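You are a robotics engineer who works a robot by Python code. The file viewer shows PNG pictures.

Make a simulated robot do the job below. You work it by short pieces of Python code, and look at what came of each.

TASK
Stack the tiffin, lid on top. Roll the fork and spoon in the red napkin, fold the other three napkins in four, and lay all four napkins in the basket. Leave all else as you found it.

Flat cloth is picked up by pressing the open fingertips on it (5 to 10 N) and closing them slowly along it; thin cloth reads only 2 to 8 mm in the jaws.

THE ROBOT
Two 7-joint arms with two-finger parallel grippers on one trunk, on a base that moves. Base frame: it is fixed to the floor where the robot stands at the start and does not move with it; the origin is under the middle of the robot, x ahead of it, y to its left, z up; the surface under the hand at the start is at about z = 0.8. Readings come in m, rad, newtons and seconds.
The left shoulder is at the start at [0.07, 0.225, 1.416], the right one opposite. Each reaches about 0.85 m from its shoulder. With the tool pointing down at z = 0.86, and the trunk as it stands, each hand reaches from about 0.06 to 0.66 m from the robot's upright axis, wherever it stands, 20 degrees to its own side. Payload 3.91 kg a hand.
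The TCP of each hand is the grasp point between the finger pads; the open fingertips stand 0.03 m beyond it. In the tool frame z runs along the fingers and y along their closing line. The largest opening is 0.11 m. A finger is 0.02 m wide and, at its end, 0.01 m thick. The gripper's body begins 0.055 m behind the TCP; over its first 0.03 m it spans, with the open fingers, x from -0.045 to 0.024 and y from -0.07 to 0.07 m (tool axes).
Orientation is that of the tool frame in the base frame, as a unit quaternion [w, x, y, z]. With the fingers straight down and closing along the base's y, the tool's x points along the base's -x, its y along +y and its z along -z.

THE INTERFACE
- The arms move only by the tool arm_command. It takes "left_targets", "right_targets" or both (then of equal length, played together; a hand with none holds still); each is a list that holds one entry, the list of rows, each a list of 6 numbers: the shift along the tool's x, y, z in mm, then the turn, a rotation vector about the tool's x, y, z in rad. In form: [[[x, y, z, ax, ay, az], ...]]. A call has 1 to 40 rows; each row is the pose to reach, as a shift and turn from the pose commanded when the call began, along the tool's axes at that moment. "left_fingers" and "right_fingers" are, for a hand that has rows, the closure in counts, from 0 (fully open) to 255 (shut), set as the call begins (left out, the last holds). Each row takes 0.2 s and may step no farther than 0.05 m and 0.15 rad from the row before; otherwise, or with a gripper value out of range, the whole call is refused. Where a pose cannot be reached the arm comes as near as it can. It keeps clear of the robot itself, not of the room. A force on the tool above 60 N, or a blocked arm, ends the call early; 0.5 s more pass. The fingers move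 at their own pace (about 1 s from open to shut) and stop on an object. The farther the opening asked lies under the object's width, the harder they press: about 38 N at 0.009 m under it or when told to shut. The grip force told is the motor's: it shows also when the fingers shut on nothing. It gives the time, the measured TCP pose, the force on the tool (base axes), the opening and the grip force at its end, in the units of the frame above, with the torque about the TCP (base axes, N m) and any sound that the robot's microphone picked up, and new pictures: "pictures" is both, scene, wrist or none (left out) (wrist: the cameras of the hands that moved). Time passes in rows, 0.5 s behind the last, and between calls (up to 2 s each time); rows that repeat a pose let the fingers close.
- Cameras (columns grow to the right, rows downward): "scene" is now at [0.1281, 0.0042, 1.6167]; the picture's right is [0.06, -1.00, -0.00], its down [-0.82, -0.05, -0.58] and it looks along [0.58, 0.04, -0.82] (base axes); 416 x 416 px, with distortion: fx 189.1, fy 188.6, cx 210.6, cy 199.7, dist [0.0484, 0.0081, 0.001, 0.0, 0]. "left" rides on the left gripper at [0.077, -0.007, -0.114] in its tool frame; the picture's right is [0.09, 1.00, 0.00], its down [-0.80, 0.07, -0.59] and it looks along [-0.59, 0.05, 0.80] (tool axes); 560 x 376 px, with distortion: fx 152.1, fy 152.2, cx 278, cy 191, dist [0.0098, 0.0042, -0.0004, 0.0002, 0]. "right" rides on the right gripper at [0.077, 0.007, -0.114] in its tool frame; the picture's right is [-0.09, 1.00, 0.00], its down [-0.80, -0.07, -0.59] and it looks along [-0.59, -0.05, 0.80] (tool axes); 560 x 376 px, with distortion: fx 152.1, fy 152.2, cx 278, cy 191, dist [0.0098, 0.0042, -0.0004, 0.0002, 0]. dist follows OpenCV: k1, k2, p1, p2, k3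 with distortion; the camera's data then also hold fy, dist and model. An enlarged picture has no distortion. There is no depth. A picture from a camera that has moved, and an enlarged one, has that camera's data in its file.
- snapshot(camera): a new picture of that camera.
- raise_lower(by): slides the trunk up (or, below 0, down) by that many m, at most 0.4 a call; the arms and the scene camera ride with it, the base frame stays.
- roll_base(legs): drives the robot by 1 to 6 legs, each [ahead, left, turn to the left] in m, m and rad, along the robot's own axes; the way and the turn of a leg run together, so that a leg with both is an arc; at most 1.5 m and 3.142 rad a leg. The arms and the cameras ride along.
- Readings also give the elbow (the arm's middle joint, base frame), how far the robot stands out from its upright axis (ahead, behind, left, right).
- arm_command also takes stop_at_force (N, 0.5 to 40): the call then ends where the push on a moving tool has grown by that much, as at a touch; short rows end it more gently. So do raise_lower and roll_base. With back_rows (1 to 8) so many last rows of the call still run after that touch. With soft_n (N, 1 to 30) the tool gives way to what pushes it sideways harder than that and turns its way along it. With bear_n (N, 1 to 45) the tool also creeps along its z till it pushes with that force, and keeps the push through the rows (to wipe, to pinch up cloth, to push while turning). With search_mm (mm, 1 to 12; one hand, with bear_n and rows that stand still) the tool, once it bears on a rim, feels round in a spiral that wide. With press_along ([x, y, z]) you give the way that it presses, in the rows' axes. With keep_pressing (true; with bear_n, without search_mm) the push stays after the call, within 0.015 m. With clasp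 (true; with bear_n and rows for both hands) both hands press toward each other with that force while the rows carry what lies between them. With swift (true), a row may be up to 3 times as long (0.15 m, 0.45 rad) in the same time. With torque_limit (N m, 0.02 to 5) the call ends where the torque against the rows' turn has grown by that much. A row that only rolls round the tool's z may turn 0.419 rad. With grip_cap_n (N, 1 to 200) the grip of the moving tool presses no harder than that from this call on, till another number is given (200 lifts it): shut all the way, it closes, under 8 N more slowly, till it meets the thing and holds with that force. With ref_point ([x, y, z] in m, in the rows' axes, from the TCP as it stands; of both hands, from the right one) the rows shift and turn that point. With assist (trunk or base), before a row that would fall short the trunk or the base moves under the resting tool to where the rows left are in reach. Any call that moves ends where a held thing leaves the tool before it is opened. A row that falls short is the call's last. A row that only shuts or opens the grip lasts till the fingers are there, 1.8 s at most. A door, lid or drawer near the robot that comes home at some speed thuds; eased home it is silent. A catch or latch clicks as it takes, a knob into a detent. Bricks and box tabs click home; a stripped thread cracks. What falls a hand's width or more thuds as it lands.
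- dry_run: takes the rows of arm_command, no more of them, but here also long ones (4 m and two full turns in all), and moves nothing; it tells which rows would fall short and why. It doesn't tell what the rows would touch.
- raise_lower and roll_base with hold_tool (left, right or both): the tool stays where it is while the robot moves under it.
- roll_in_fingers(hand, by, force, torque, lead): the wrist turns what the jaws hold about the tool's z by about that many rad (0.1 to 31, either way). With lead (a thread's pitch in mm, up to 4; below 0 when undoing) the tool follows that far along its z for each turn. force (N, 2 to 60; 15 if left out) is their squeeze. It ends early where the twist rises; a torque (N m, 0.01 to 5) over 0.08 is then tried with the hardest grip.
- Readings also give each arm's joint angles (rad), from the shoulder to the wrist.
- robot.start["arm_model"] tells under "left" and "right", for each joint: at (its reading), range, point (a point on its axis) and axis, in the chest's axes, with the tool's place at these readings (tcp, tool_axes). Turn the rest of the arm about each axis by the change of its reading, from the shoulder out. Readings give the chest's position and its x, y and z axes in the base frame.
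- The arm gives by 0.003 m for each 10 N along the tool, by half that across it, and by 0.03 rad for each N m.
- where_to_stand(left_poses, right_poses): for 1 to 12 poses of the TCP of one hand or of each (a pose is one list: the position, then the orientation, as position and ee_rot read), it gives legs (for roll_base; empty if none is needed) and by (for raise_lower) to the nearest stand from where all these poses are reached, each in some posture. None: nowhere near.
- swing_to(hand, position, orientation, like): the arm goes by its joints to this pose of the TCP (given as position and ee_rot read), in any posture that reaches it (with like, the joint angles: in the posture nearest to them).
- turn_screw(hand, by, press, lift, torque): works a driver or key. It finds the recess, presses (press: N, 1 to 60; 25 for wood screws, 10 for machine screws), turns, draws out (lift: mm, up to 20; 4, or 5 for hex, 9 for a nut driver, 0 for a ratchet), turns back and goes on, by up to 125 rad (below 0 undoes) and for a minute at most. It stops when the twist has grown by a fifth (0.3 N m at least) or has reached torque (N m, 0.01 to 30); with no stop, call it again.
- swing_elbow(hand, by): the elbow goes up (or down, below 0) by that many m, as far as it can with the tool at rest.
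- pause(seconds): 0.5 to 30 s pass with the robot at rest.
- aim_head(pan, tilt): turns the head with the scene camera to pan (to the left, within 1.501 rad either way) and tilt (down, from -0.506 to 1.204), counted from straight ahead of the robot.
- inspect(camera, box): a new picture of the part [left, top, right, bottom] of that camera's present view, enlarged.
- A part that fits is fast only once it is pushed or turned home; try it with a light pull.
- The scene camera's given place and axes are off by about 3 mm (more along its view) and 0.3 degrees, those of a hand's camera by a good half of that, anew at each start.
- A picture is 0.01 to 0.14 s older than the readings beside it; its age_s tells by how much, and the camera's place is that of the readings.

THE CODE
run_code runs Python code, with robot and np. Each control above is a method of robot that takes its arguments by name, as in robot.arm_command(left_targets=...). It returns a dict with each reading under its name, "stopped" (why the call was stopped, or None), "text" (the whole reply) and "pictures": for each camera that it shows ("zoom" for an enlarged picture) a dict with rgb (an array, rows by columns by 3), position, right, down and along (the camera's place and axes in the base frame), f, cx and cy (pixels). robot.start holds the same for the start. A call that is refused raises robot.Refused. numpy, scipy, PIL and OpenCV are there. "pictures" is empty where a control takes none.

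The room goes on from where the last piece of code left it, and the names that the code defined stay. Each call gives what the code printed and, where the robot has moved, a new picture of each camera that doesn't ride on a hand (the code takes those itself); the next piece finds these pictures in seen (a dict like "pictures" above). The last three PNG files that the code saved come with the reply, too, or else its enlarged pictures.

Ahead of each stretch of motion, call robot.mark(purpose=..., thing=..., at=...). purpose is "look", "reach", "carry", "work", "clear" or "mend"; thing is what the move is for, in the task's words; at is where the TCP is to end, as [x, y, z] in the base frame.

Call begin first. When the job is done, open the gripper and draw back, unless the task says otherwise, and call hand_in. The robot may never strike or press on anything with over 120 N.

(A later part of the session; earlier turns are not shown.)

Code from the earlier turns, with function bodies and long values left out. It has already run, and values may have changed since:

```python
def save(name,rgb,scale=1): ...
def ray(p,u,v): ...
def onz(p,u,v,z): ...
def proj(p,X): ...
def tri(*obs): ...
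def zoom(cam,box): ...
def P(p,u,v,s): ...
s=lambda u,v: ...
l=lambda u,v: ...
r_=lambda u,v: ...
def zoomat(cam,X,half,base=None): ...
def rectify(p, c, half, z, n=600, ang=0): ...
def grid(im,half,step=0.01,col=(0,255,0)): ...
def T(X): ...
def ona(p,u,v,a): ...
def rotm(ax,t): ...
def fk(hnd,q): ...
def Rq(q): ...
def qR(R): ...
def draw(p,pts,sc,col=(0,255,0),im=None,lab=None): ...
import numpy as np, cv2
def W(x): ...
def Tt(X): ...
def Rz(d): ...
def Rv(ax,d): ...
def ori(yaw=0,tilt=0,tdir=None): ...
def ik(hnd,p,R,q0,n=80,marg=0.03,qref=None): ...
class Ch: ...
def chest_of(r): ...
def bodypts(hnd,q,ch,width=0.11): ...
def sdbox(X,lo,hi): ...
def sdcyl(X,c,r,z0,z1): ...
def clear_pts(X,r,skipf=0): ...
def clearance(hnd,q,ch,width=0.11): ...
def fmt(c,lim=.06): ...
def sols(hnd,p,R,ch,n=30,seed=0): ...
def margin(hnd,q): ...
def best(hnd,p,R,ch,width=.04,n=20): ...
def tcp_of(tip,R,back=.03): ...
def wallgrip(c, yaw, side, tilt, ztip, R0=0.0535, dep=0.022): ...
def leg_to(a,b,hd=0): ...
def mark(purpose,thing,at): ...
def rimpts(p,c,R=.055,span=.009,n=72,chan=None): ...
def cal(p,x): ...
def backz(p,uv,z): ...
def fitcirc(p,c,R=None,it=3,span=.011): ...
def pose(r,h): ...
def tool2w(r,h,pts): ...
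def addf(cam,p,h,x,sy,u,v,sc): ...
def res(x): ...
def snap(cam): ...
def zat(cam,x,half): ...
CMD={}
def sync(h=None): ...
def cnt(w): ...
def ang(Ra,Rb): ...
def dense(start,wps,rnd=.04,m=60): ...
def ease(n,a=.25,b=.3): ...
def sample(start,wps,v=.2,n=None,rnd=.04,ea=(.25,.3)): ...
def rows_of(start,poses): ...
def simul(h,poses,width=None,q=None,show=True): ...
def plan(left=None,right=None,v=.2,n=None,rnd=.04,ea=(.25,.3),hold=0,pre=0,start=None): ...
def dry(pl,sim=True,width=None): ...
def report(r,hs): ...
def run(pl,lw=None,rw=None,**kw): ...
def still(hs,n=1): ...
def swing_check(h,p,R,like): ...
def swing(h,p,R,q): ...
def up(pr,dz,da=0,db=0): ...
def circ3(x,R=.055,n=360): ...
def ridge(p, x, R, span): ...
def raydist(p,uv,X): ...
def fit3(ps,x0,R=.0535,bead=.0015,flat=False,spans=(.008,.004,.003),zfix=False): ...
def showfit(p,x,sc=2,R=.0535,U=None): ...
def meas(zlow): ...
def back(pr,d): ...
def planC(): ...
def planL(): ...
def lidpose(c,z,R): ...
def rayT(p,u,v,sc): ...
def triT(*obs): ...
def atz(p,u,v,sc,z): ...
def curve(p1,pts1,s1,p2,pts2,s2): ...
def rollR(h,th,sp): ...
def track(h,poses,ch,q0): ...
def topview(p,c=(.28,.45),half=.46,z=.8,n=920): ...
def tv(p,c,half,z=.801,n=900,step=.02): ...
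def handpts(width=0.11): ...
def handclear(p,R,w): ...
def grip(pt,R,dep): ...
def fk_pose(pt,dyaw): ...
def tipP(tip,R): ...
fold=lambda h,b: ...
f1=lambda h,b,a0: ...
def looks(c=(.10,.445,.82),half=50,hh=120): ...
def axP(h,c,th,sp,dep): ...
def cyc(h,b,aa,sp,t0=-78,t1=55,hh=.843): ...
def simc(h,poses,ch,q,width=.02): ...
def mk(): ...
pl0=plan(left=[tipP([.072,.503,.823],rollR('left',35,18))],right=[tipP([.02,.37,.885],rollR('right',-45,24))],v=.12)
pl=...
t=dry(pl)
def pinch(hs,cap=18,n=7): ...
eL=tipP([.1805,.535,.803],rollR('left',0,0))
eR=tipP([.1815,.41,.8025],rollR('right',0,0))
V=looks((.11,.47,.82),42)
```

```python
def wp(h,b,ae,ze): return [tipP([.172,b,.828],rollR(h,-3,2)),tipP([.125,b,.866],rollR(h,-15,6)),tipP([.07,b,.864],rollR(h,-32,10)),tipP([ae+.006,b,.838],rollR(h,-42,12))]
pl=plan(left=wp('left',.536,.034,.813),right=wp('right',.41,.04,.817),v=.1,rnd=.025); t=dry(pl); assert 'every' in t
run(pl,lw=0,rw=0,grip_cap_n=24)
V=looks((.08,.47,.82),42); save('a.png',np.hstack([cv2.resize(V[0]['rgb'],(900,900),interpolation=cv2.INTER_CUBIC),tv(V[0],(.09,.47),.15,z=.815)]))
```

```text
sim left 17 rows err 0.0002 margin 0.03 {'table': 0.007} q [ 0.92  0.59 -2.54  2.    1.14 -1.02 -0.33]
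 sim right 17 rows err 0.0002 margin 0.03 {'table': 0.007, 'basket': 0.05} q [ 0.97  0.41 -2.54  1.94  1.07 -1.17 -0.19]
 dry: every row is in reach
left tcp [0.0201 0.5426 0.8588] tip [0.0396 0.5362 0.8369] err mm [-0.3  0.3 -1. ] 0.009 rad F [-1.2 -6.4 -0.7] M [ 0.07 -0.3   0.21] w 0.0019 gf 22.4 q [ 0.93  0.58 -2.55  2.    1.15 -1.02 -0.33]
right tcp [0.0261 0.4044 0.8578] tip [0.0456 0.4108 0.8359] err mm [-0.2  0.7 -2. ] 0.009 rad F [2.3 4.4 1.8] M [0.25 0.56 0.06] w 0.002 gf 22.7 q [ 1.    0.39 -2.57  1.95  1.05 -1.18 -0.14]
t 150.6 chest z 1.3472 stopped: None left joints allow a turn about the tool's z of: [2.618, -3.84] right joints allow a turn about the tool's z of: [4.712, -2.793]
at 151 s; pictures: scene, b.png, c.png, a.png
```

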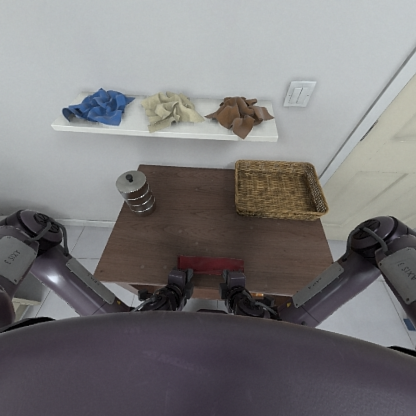

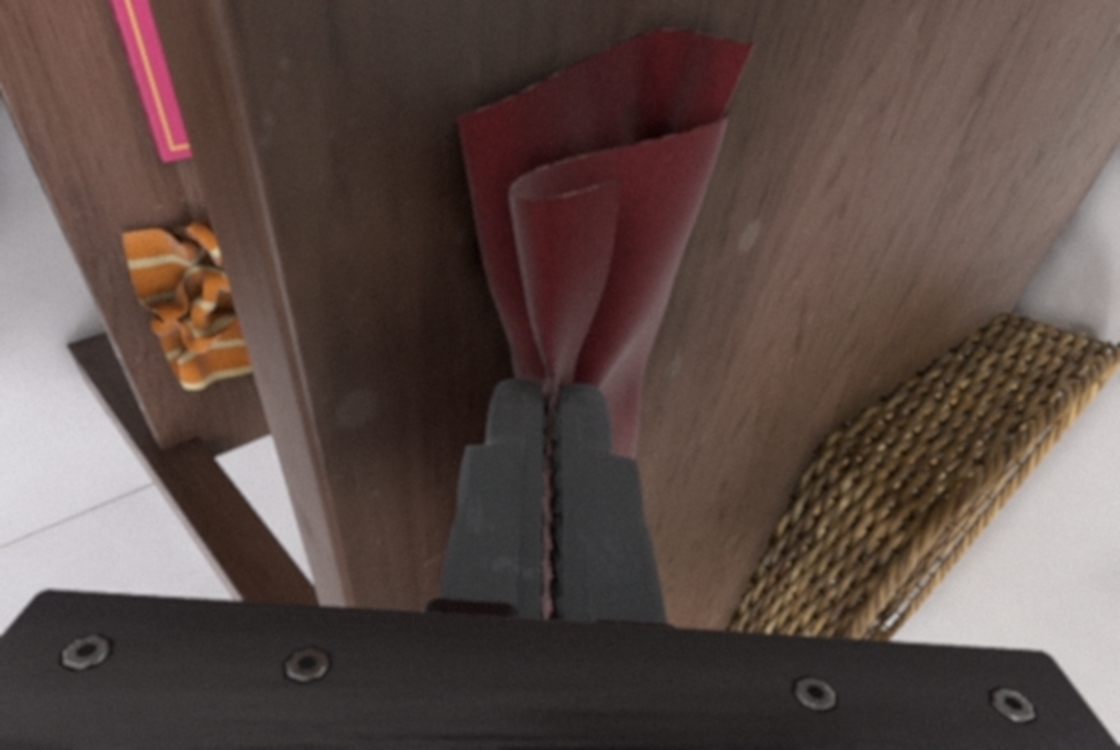

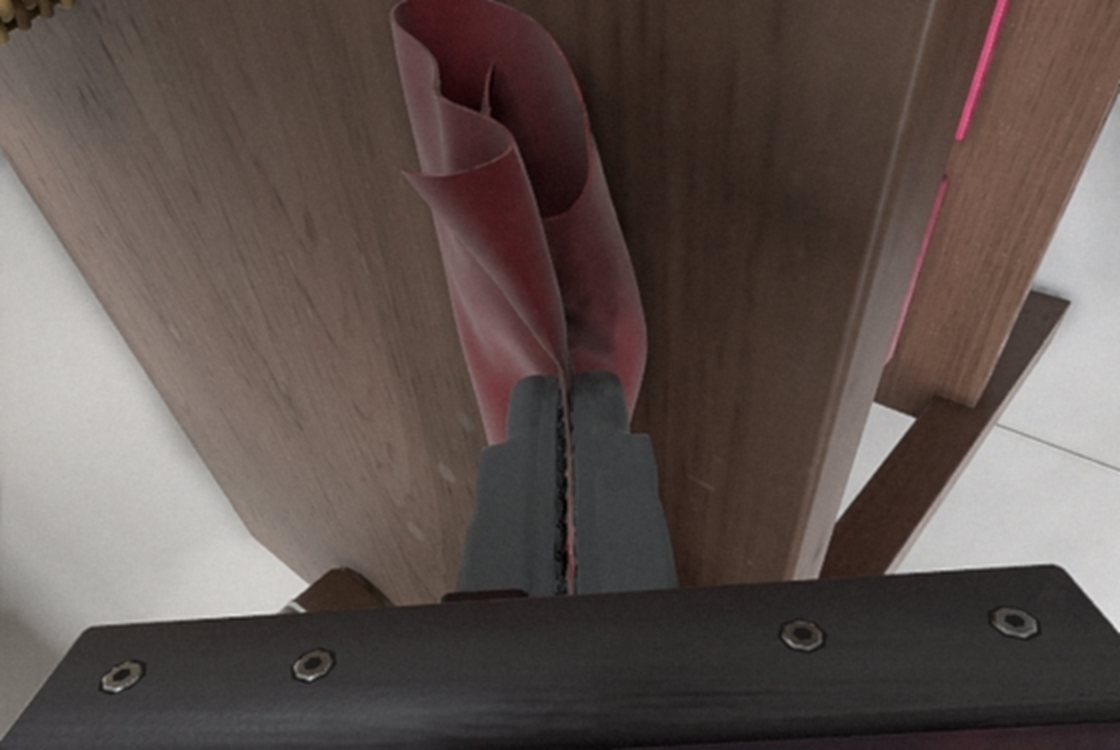

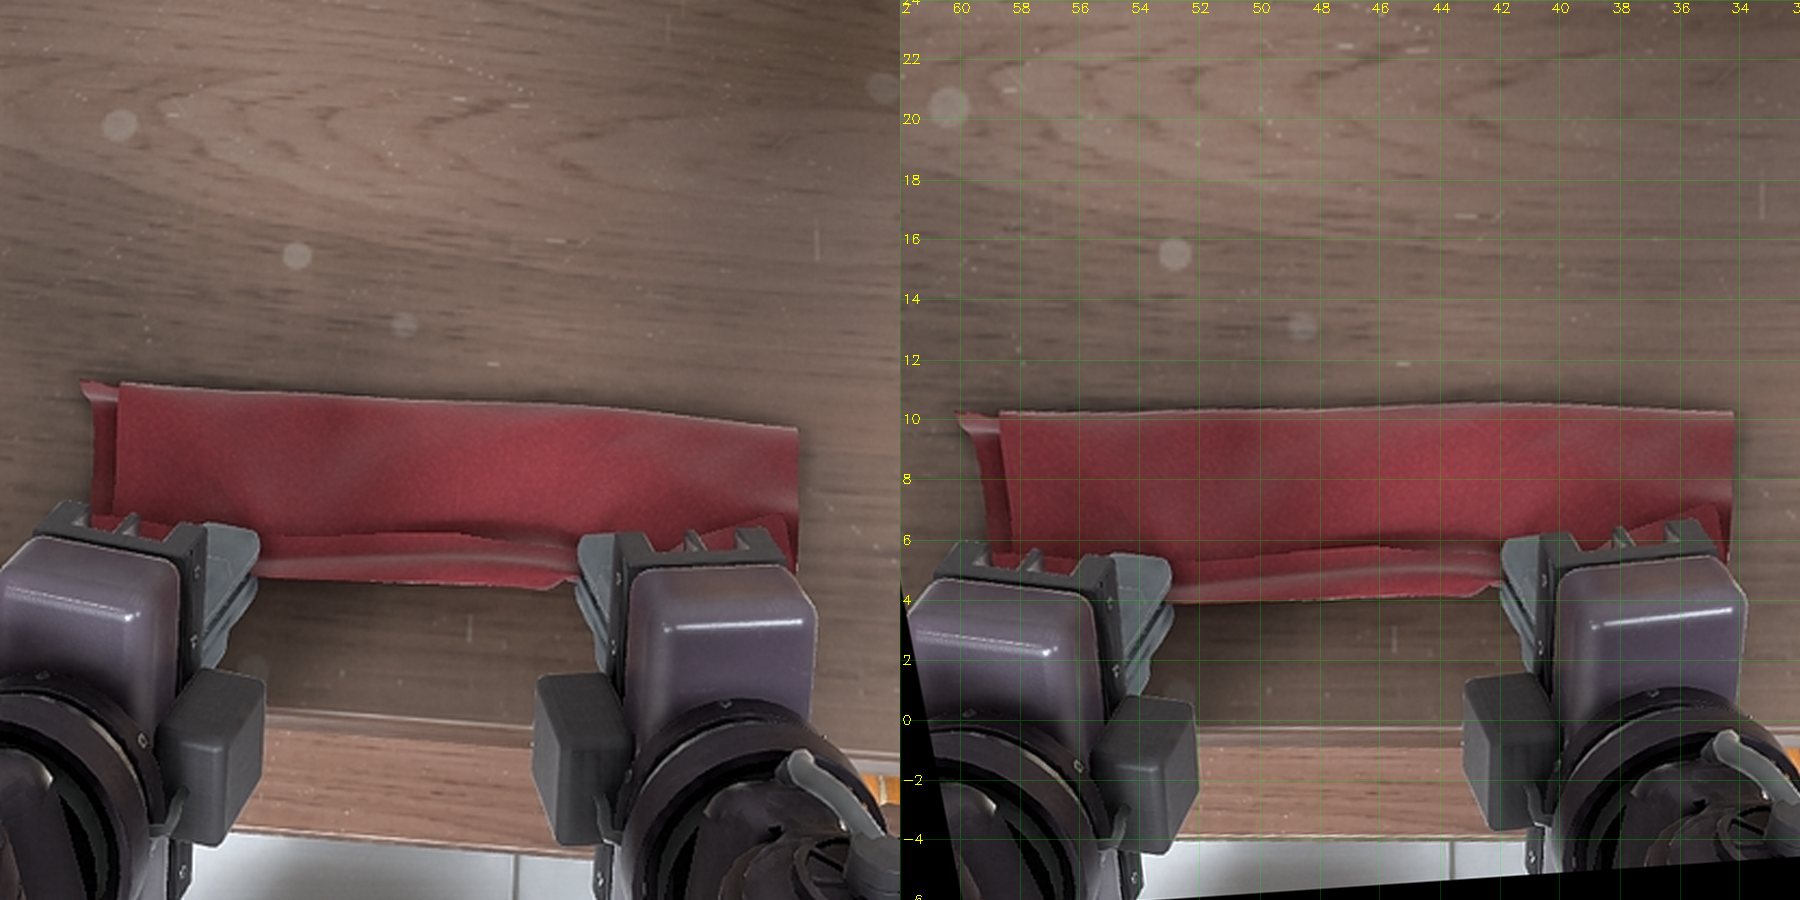

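```python
pl=plan(left=[tipP([.02,.5335,.824],rollR('left',-46,12)),tipP([.012,.5335,.814],rollR('left',-48,12))],right=[tipP([.032,.412,.828],rollR('right',-46,12)),tipP([.025,.412,.816],rollR('right',-48,12))],v=.04,rnd=.01); t=dry(pl); assert 'every' in t
run(pl)
V=looks((.08,.47,.82),42); save('a.png',np.hstack([cv2.resize(V[0]['rgb'],(900,900),interpolation=cv2.INTER_CUBIC),tv(V[0],(.09,.47),.15,z=.815)]))
```

```text
sim left 7 rows err 0.0000 margin 0.03 {'table': 0.006} q [ 0.67  0.51 -2.48  1.82  1.44 -0.9  -0.59]
 sim right 7 rows err 0.0018 margin 0.03 {'table': 0.007} q [ 0.75  0.33 -2.54  1.76  1.44 -1.08 -0.51]
 dry: every row is in reach
left tcp [-0.0101  0.5406  0.832 ] tip [0.0116 0.5342 0.8123] err mm [-0.3  0.9 -1.6] 0.007 rad F [ 0.4 -3.9 -0.3] M [ 0.22 -0.07  0.4 ] w 0.002 gf 22.4 q [ 0.6   0.57 -2.4   1.83  1.39 -0.83 -0.62]
right tcp [0.0026 0.4053 0.8334] tip [0.0243 0.4117 0.8136] err mm [-0.6 -0.4 -2.2] 0.009 rad F [3.  2.6 2. ] M [ 0.    0.6  -0.08] w 0.002 gf 22.4 q [ 0.71  0.35 -2.5   1.76  1.44 -1.04 -0.56]
t 152.4 chest z 1.3467 stopped: None left joints allow a turn about the tool's z of: [2.443, -3.84] right joints allow a turn about the tool's z of: [4.712, -2.443]
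at 155 s; pictures: scene, b.png, c.png, a.png
```

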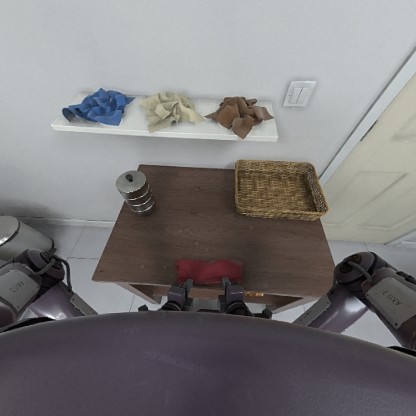

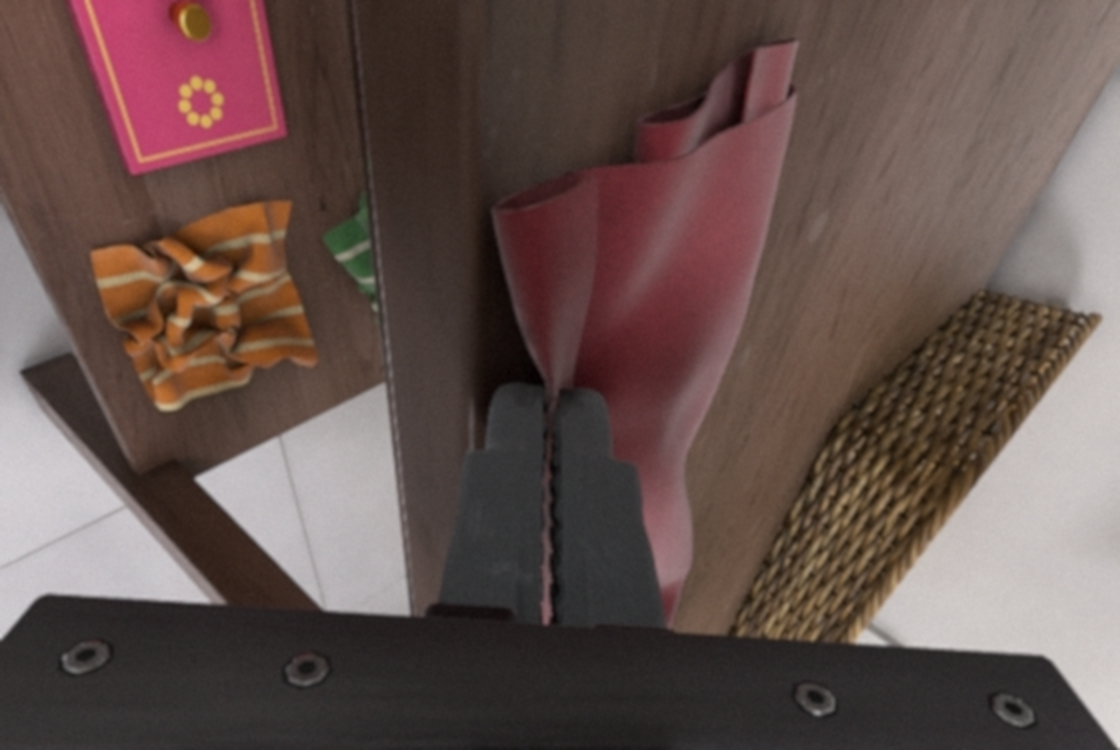

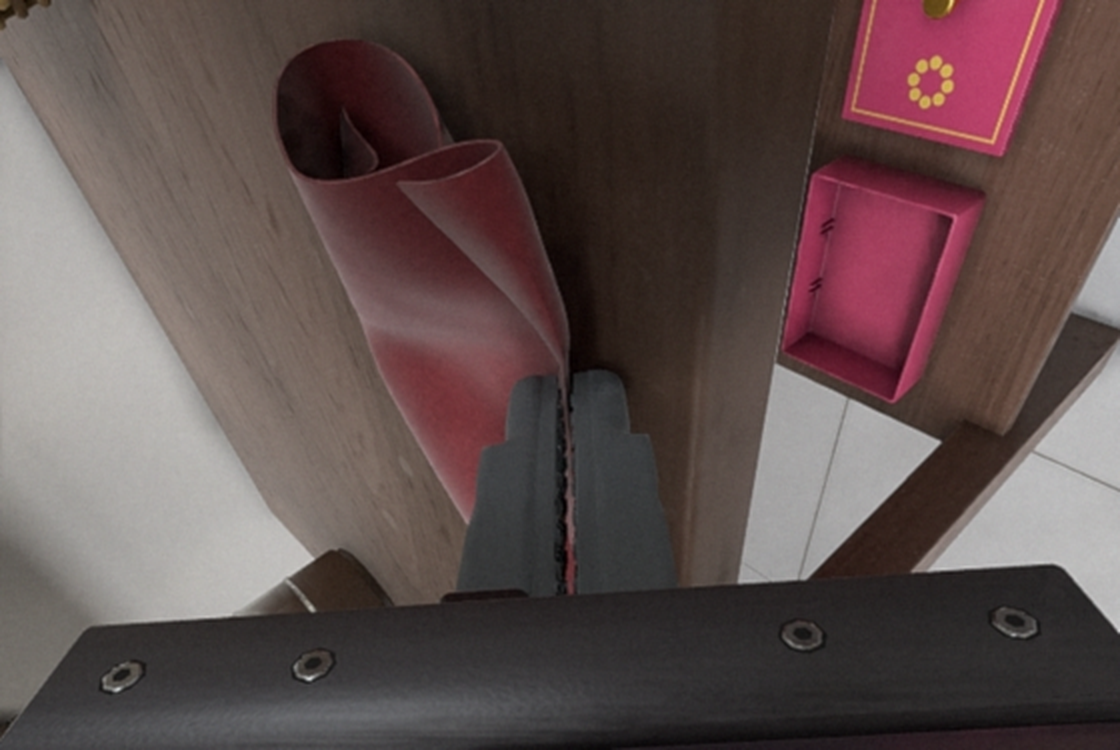

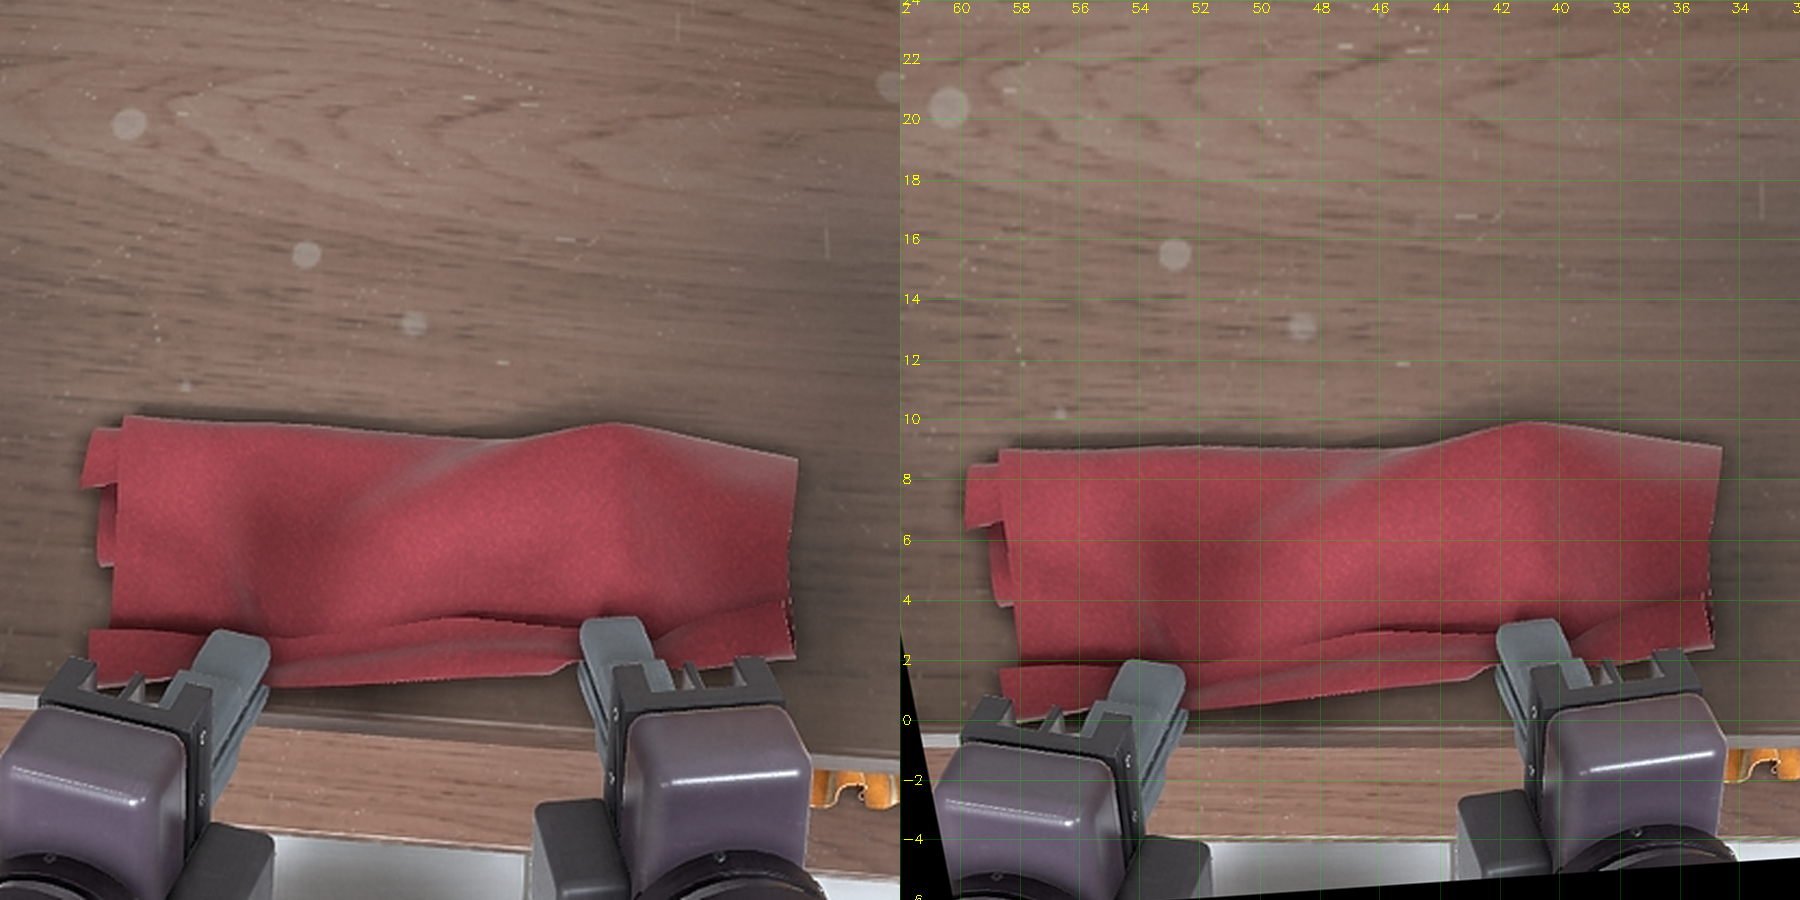

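```python
pL=tipP([.066,.53,.868],rollR('left',0,8)); pR=tipP([.07,.41,.868],rollR('right',0,8))
def mk(): return plan(left=[back(CMD['left'],.025),tipP([.02,.54,.87],rollR('left',-30,14)),pL],right=[back(CMD['right'],.025),tipP([.03,.40,.87],rollR('right',-30,14)),pR],v=.18,rnd=.02)
t=dry(mk(),width=.04); assert 'every' in t
mark('clear','red napkin',pL[0])
run(still(['left','right']),lw=.02,rw=.02)
mark('reach','red napkin',pL[0])
run(mk(),lw=.066,rw=.072)
V=looks((.08,.47,.82),42); save('a.png',np.hstack([cv2.resize(V[0]['rgb'],(900,900),interpolation=cv2.INTER_CUBIC),tv(V[0],(.09,.47),.15,z=.815)]))
```

```text
sim left 11 rows err 0.0002 margin 0.03 {'table': 0.012} q [ 0.9   0.68 -1.47  1.91 -1.26 -0.53  1.07]
 sim right 11 rows err 0.0001 margin 0.03 {'table': 0.004} q [ 0.71  0.52 -1.24  1.81 -1.44 -0.67  1.07]
 dry: every row is in reach
left tcp [-0.007   0.5405  0.8354] tip [0.0149 0.5343 0.8159] err mm [2.8 0.7 1.8] 0.006 rad F [ 2.1 -0.8 10.5] M [ 0.01 -0.56  0.02] w 0.0185 gf 0.0 q [ 0.6   0.57 -2.39  1.83  1.41 -0.83 -0.64]
right tcp [0.0045 0.4044 0.836 ] tip [0.0262 0.4108 0.8163] err mm [ 1.3 -1.3  0.4] 0.006 rad F [4.5 1.1 6.8] M [-0.13  0.36 -0.11] w 0.0192 gf 0.0 q [ 0.72  0.36 -2.5   1.76  1.45 -1.04 -0.56]
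t 155.7 chest z 1.3472 stopped: None left joints allow a turn about the tool's z of: [2.443, -3.84] right joints allow a turn about the tool's z of: [4.712, -2.443]
left tcp [0.0662 0.5352 0.8954] tip [0.0661 0.5311 0.8657] err mm [ 0.2  1.1 -2.3] 0.003 rad F [-1.5 -1.6  0.6] M [ 0.13 -0.24  0.01] w 0.0656 gf 0.1 q [ 0.83  0.68 -1.4   1.92 -1.3  -0.57  1.05]
right tcp [0.0695 0.405  0.8951] tip [0.0693 0.4092 0.8654] err mm [-0.5 -0.8 -2.6] 0.006 rad F [ 0.3 -1.4 -1. ] M [ 0.18  0.12 -0.08] w 0.0723 gf 0.1 q [ 0.67  0.51 -1.2   1.82 -1.46 -0.7   1.06]
t 159.4 chest z 1.3477 stopped: None left joints allow a turn about the tool's z of: [4.538, -1.92] right joints allow a turn about the tool's z of: [1.92, -4.538]
at 159 s; pictures: scene, b.png, c.png, a.png
```

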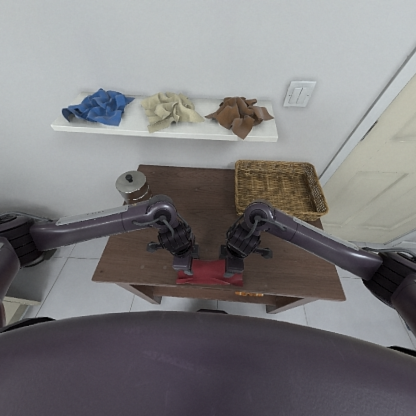

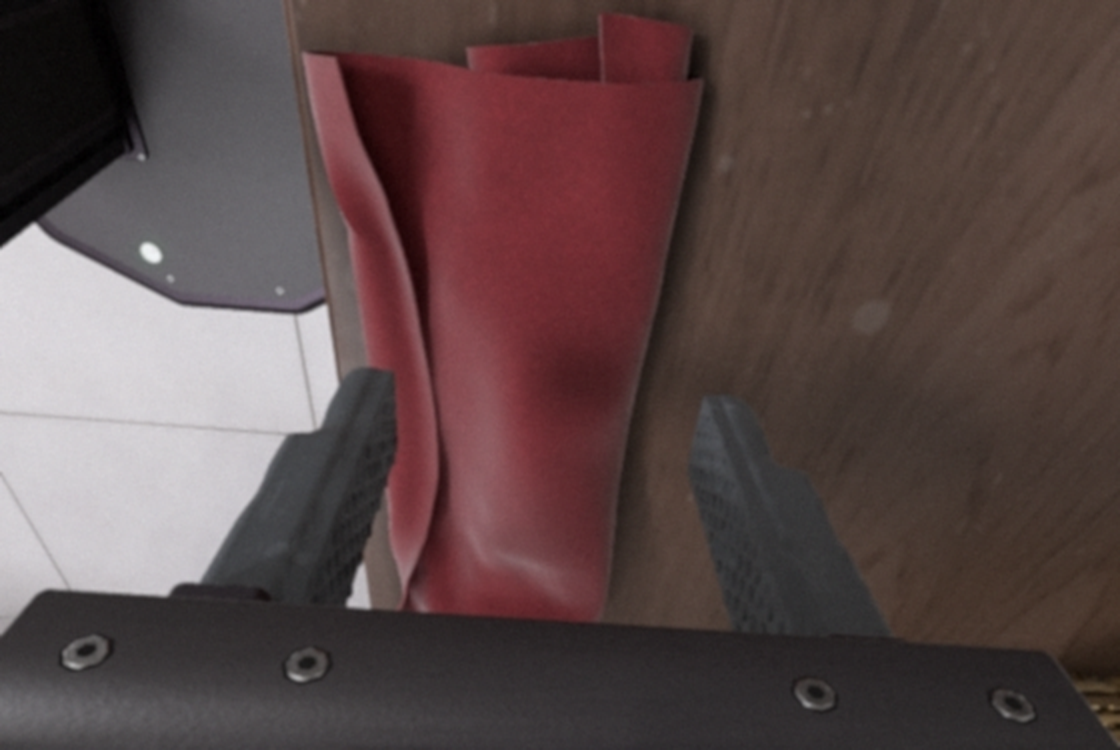

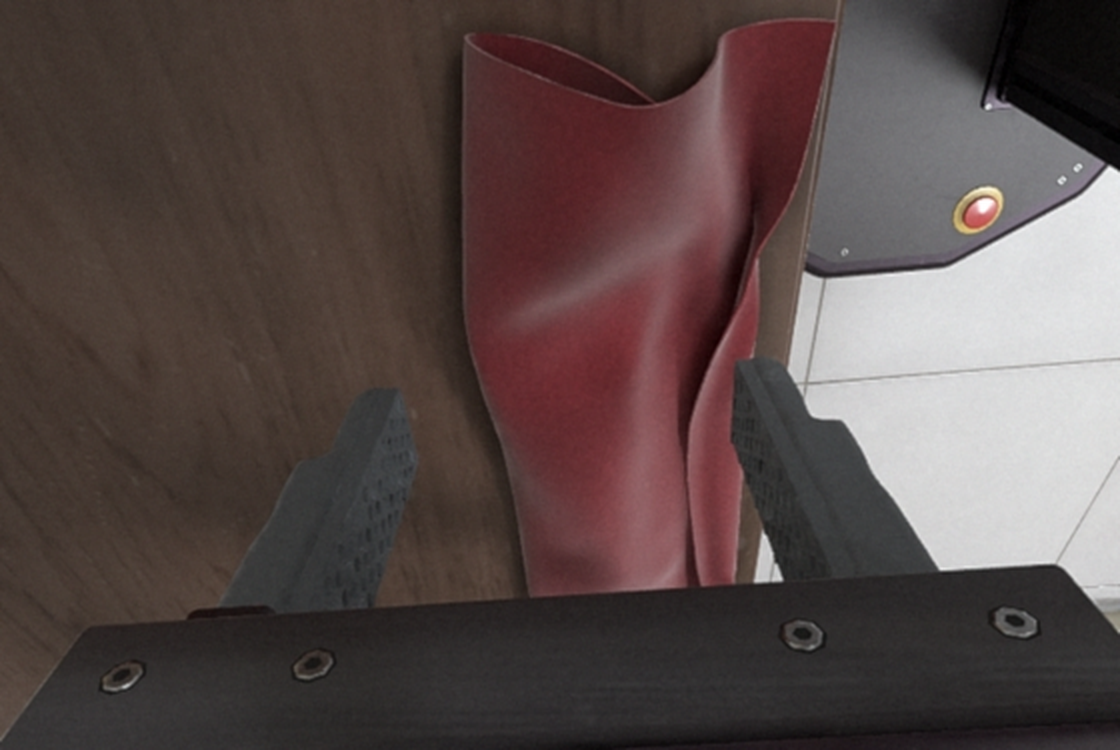

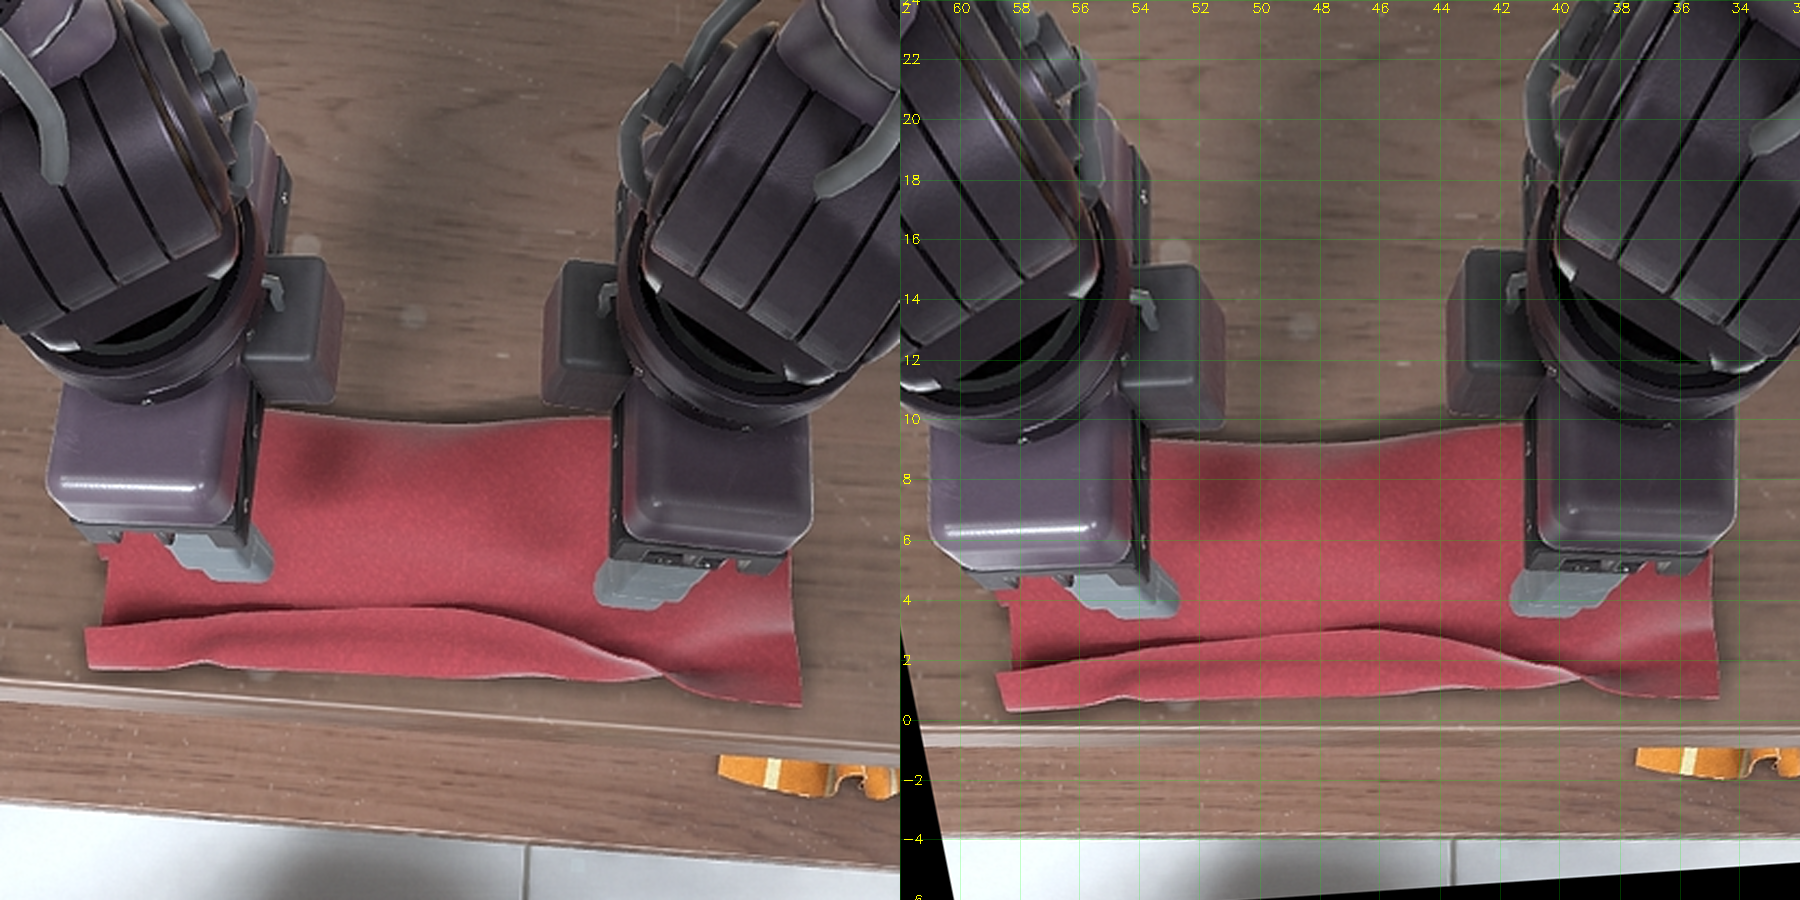

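```python
gL=tipP([.071,.523,.8035],rollR('left',0,4)); gR=tipP([.073,.409,.8035],rollR('right',0,4))
pl=plan(left=[up(gL,.035),gL],right=[up(gR,.035),gR],v=.09); t=dry(pl,width=.07); assert 'every' in t
run(pl,lw=.062,rw=.07)
V=looks((.08,.47,.82),42)
```

```text
sim left 5 rows err 0.0001 margin 0.16 {'table': 0.003} q [ 0.79  0.56 -1.48  1.68 -1.19 -0.64  0.94]
 sim right 5 rows err 0.0002 margin 0.03 {'table': 0.003} q [ 0.66  0.45 -1.31  1.61 -1.28 -0.76  0.91]
 dry: every row is in reach
left tcp [0.0708 0.5263 0.8314] tip [0.0706 0.5242 0.8015] err mm [-0.2  1.2 -2. ] 0.008 rad F [ 0.  -0.5  3. ] M [0.07 0.05 0.18] w 0.0625 gf 0.1 q [ 0.84  0.56 -1.56  1.7  -1.16 -0.61  0.96]
right tcp [0.0723 0.4061 0.8316] tip [0.0721 0.4081 0.8017] err mm [-0.7 -0.8 -1.8] 0.008 rad F [ 1.6 -0.3  3.2] M [0.01 0.25 0.07] w 0.0692 gf 0.0 q [ 0.78  0.46 -1.48  1.63 -1.22 -0.67  0.99]
t 160.9 chest z 1.348 stopped: None left joints allow a turn about the tool's z of: [4.538, -2.443] right joints allow a turn about the tool's z of: [5.236, -4.538]
at 161 s; pictures: scene, a.png, b.png, c.png
```

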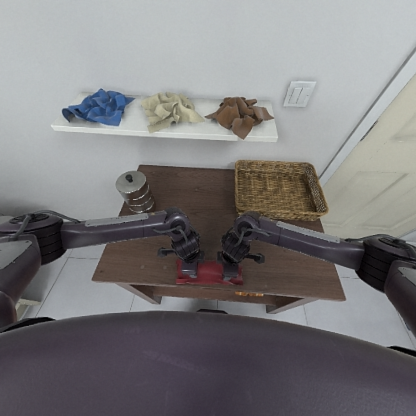

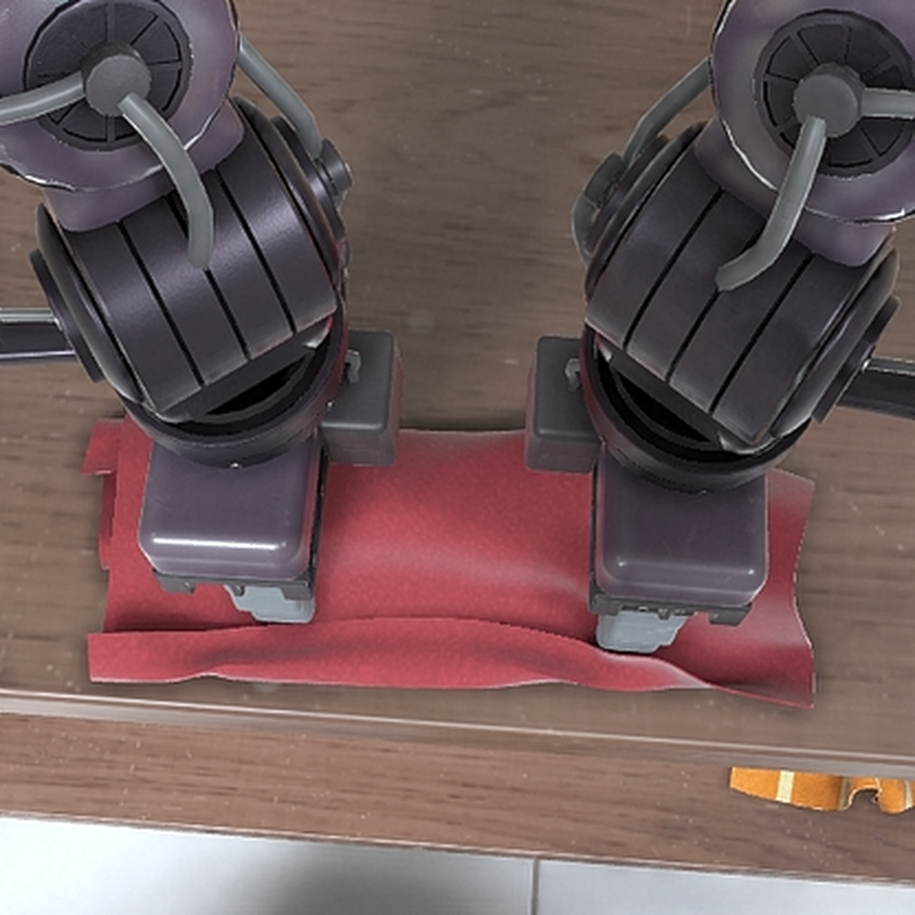

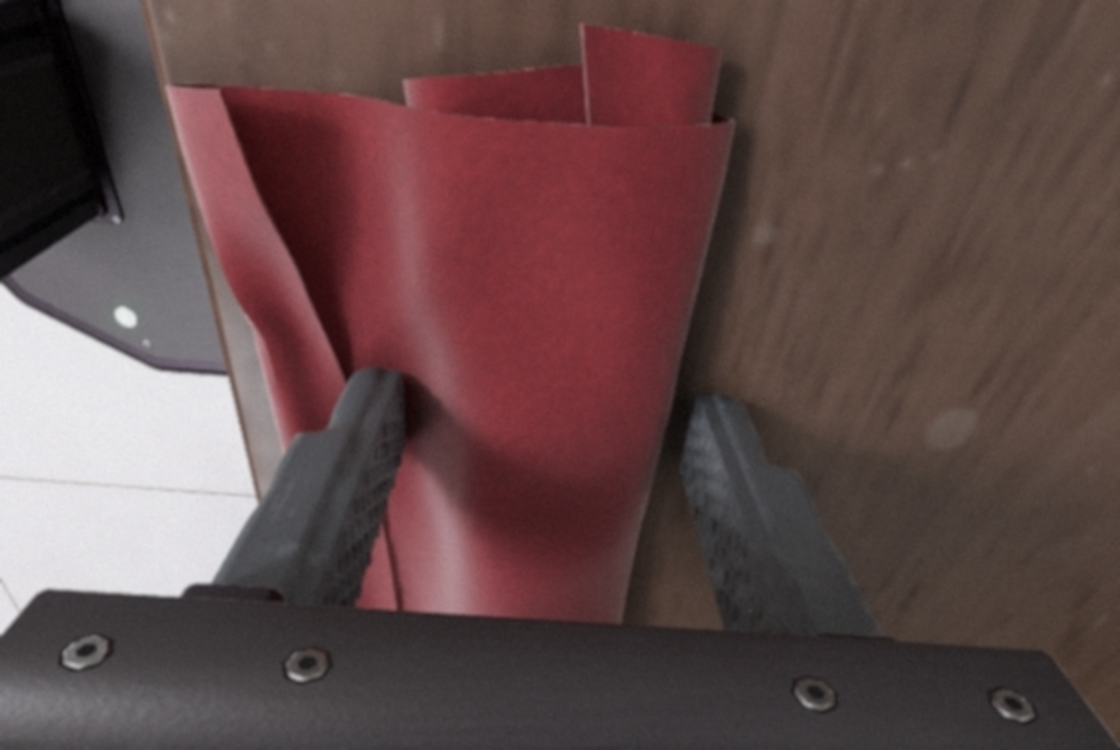

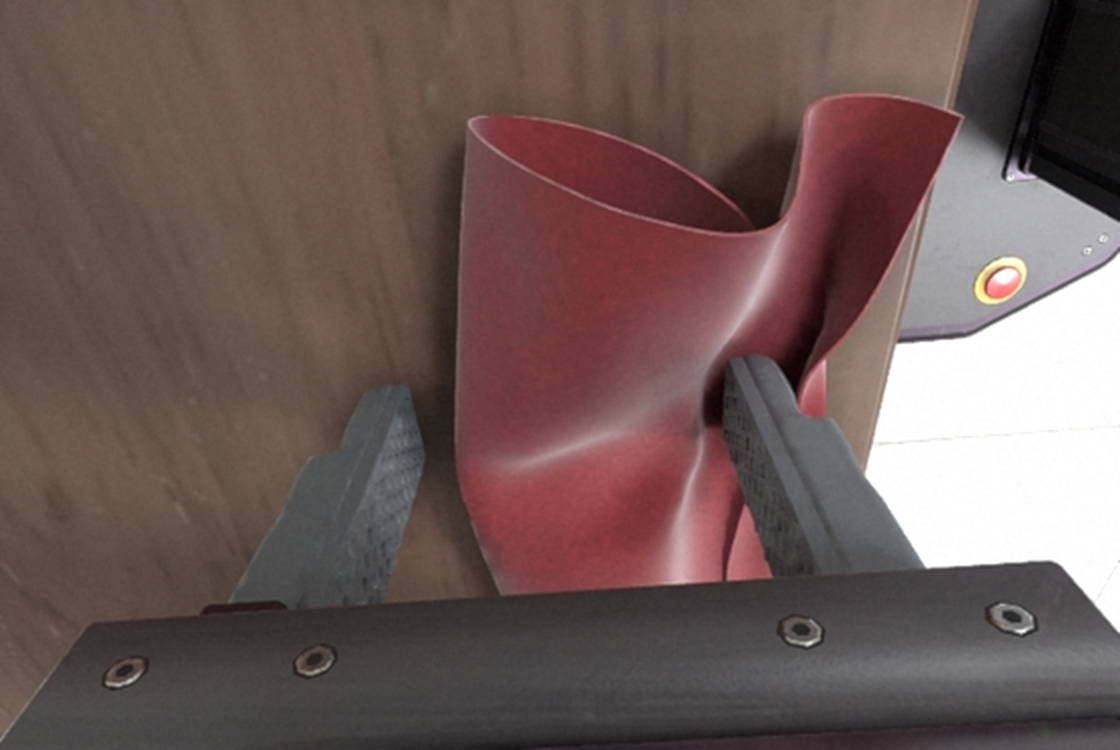

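```python
run(plan(left=[up(gL,.0015)],right=[up(gR,.001)],n=2,hold=4),lw=0,rw=0,grip_cap_n=20)
V=looks((.08,.47,.82),42)
```

```text
left tcp [0.0637 0.5276 0.8317] tip [0.0632 0.5257 0.8018] err mm [-7.3  2.6 -3.2] 0.027 rad F [-11.5   2.7   3.2] M [-0.14  0.26 -0.29] w 0.0087 gf 19.6 q [ 0.84  0.56 -1.56  1.7  -1.16 -0.6   0.96]
right tcp [0.0701 0.4056 0.8331] tip [0.0698 0.4075 0.8032] err mm [-2.9 -1.3 -1.3] 0.013 rad F [-2.9 -2.6  4.2] M [ 0.2   0.25 -0.2 ] w 0.0184 gf 17.9 q [ 0.78  0.46 -1.48  1.62 -1.23 -0.66  1.  ]
t 165.0 chest z 1.3479 stopped: None left joints allow a turn about the tool's z of: [4.538, -2.443] right joints allow a turn about the tool's z of: [5.236, -4.538]
  (synced left )
at 168 s; pictures: scene, a.png, b.png, c.png
```

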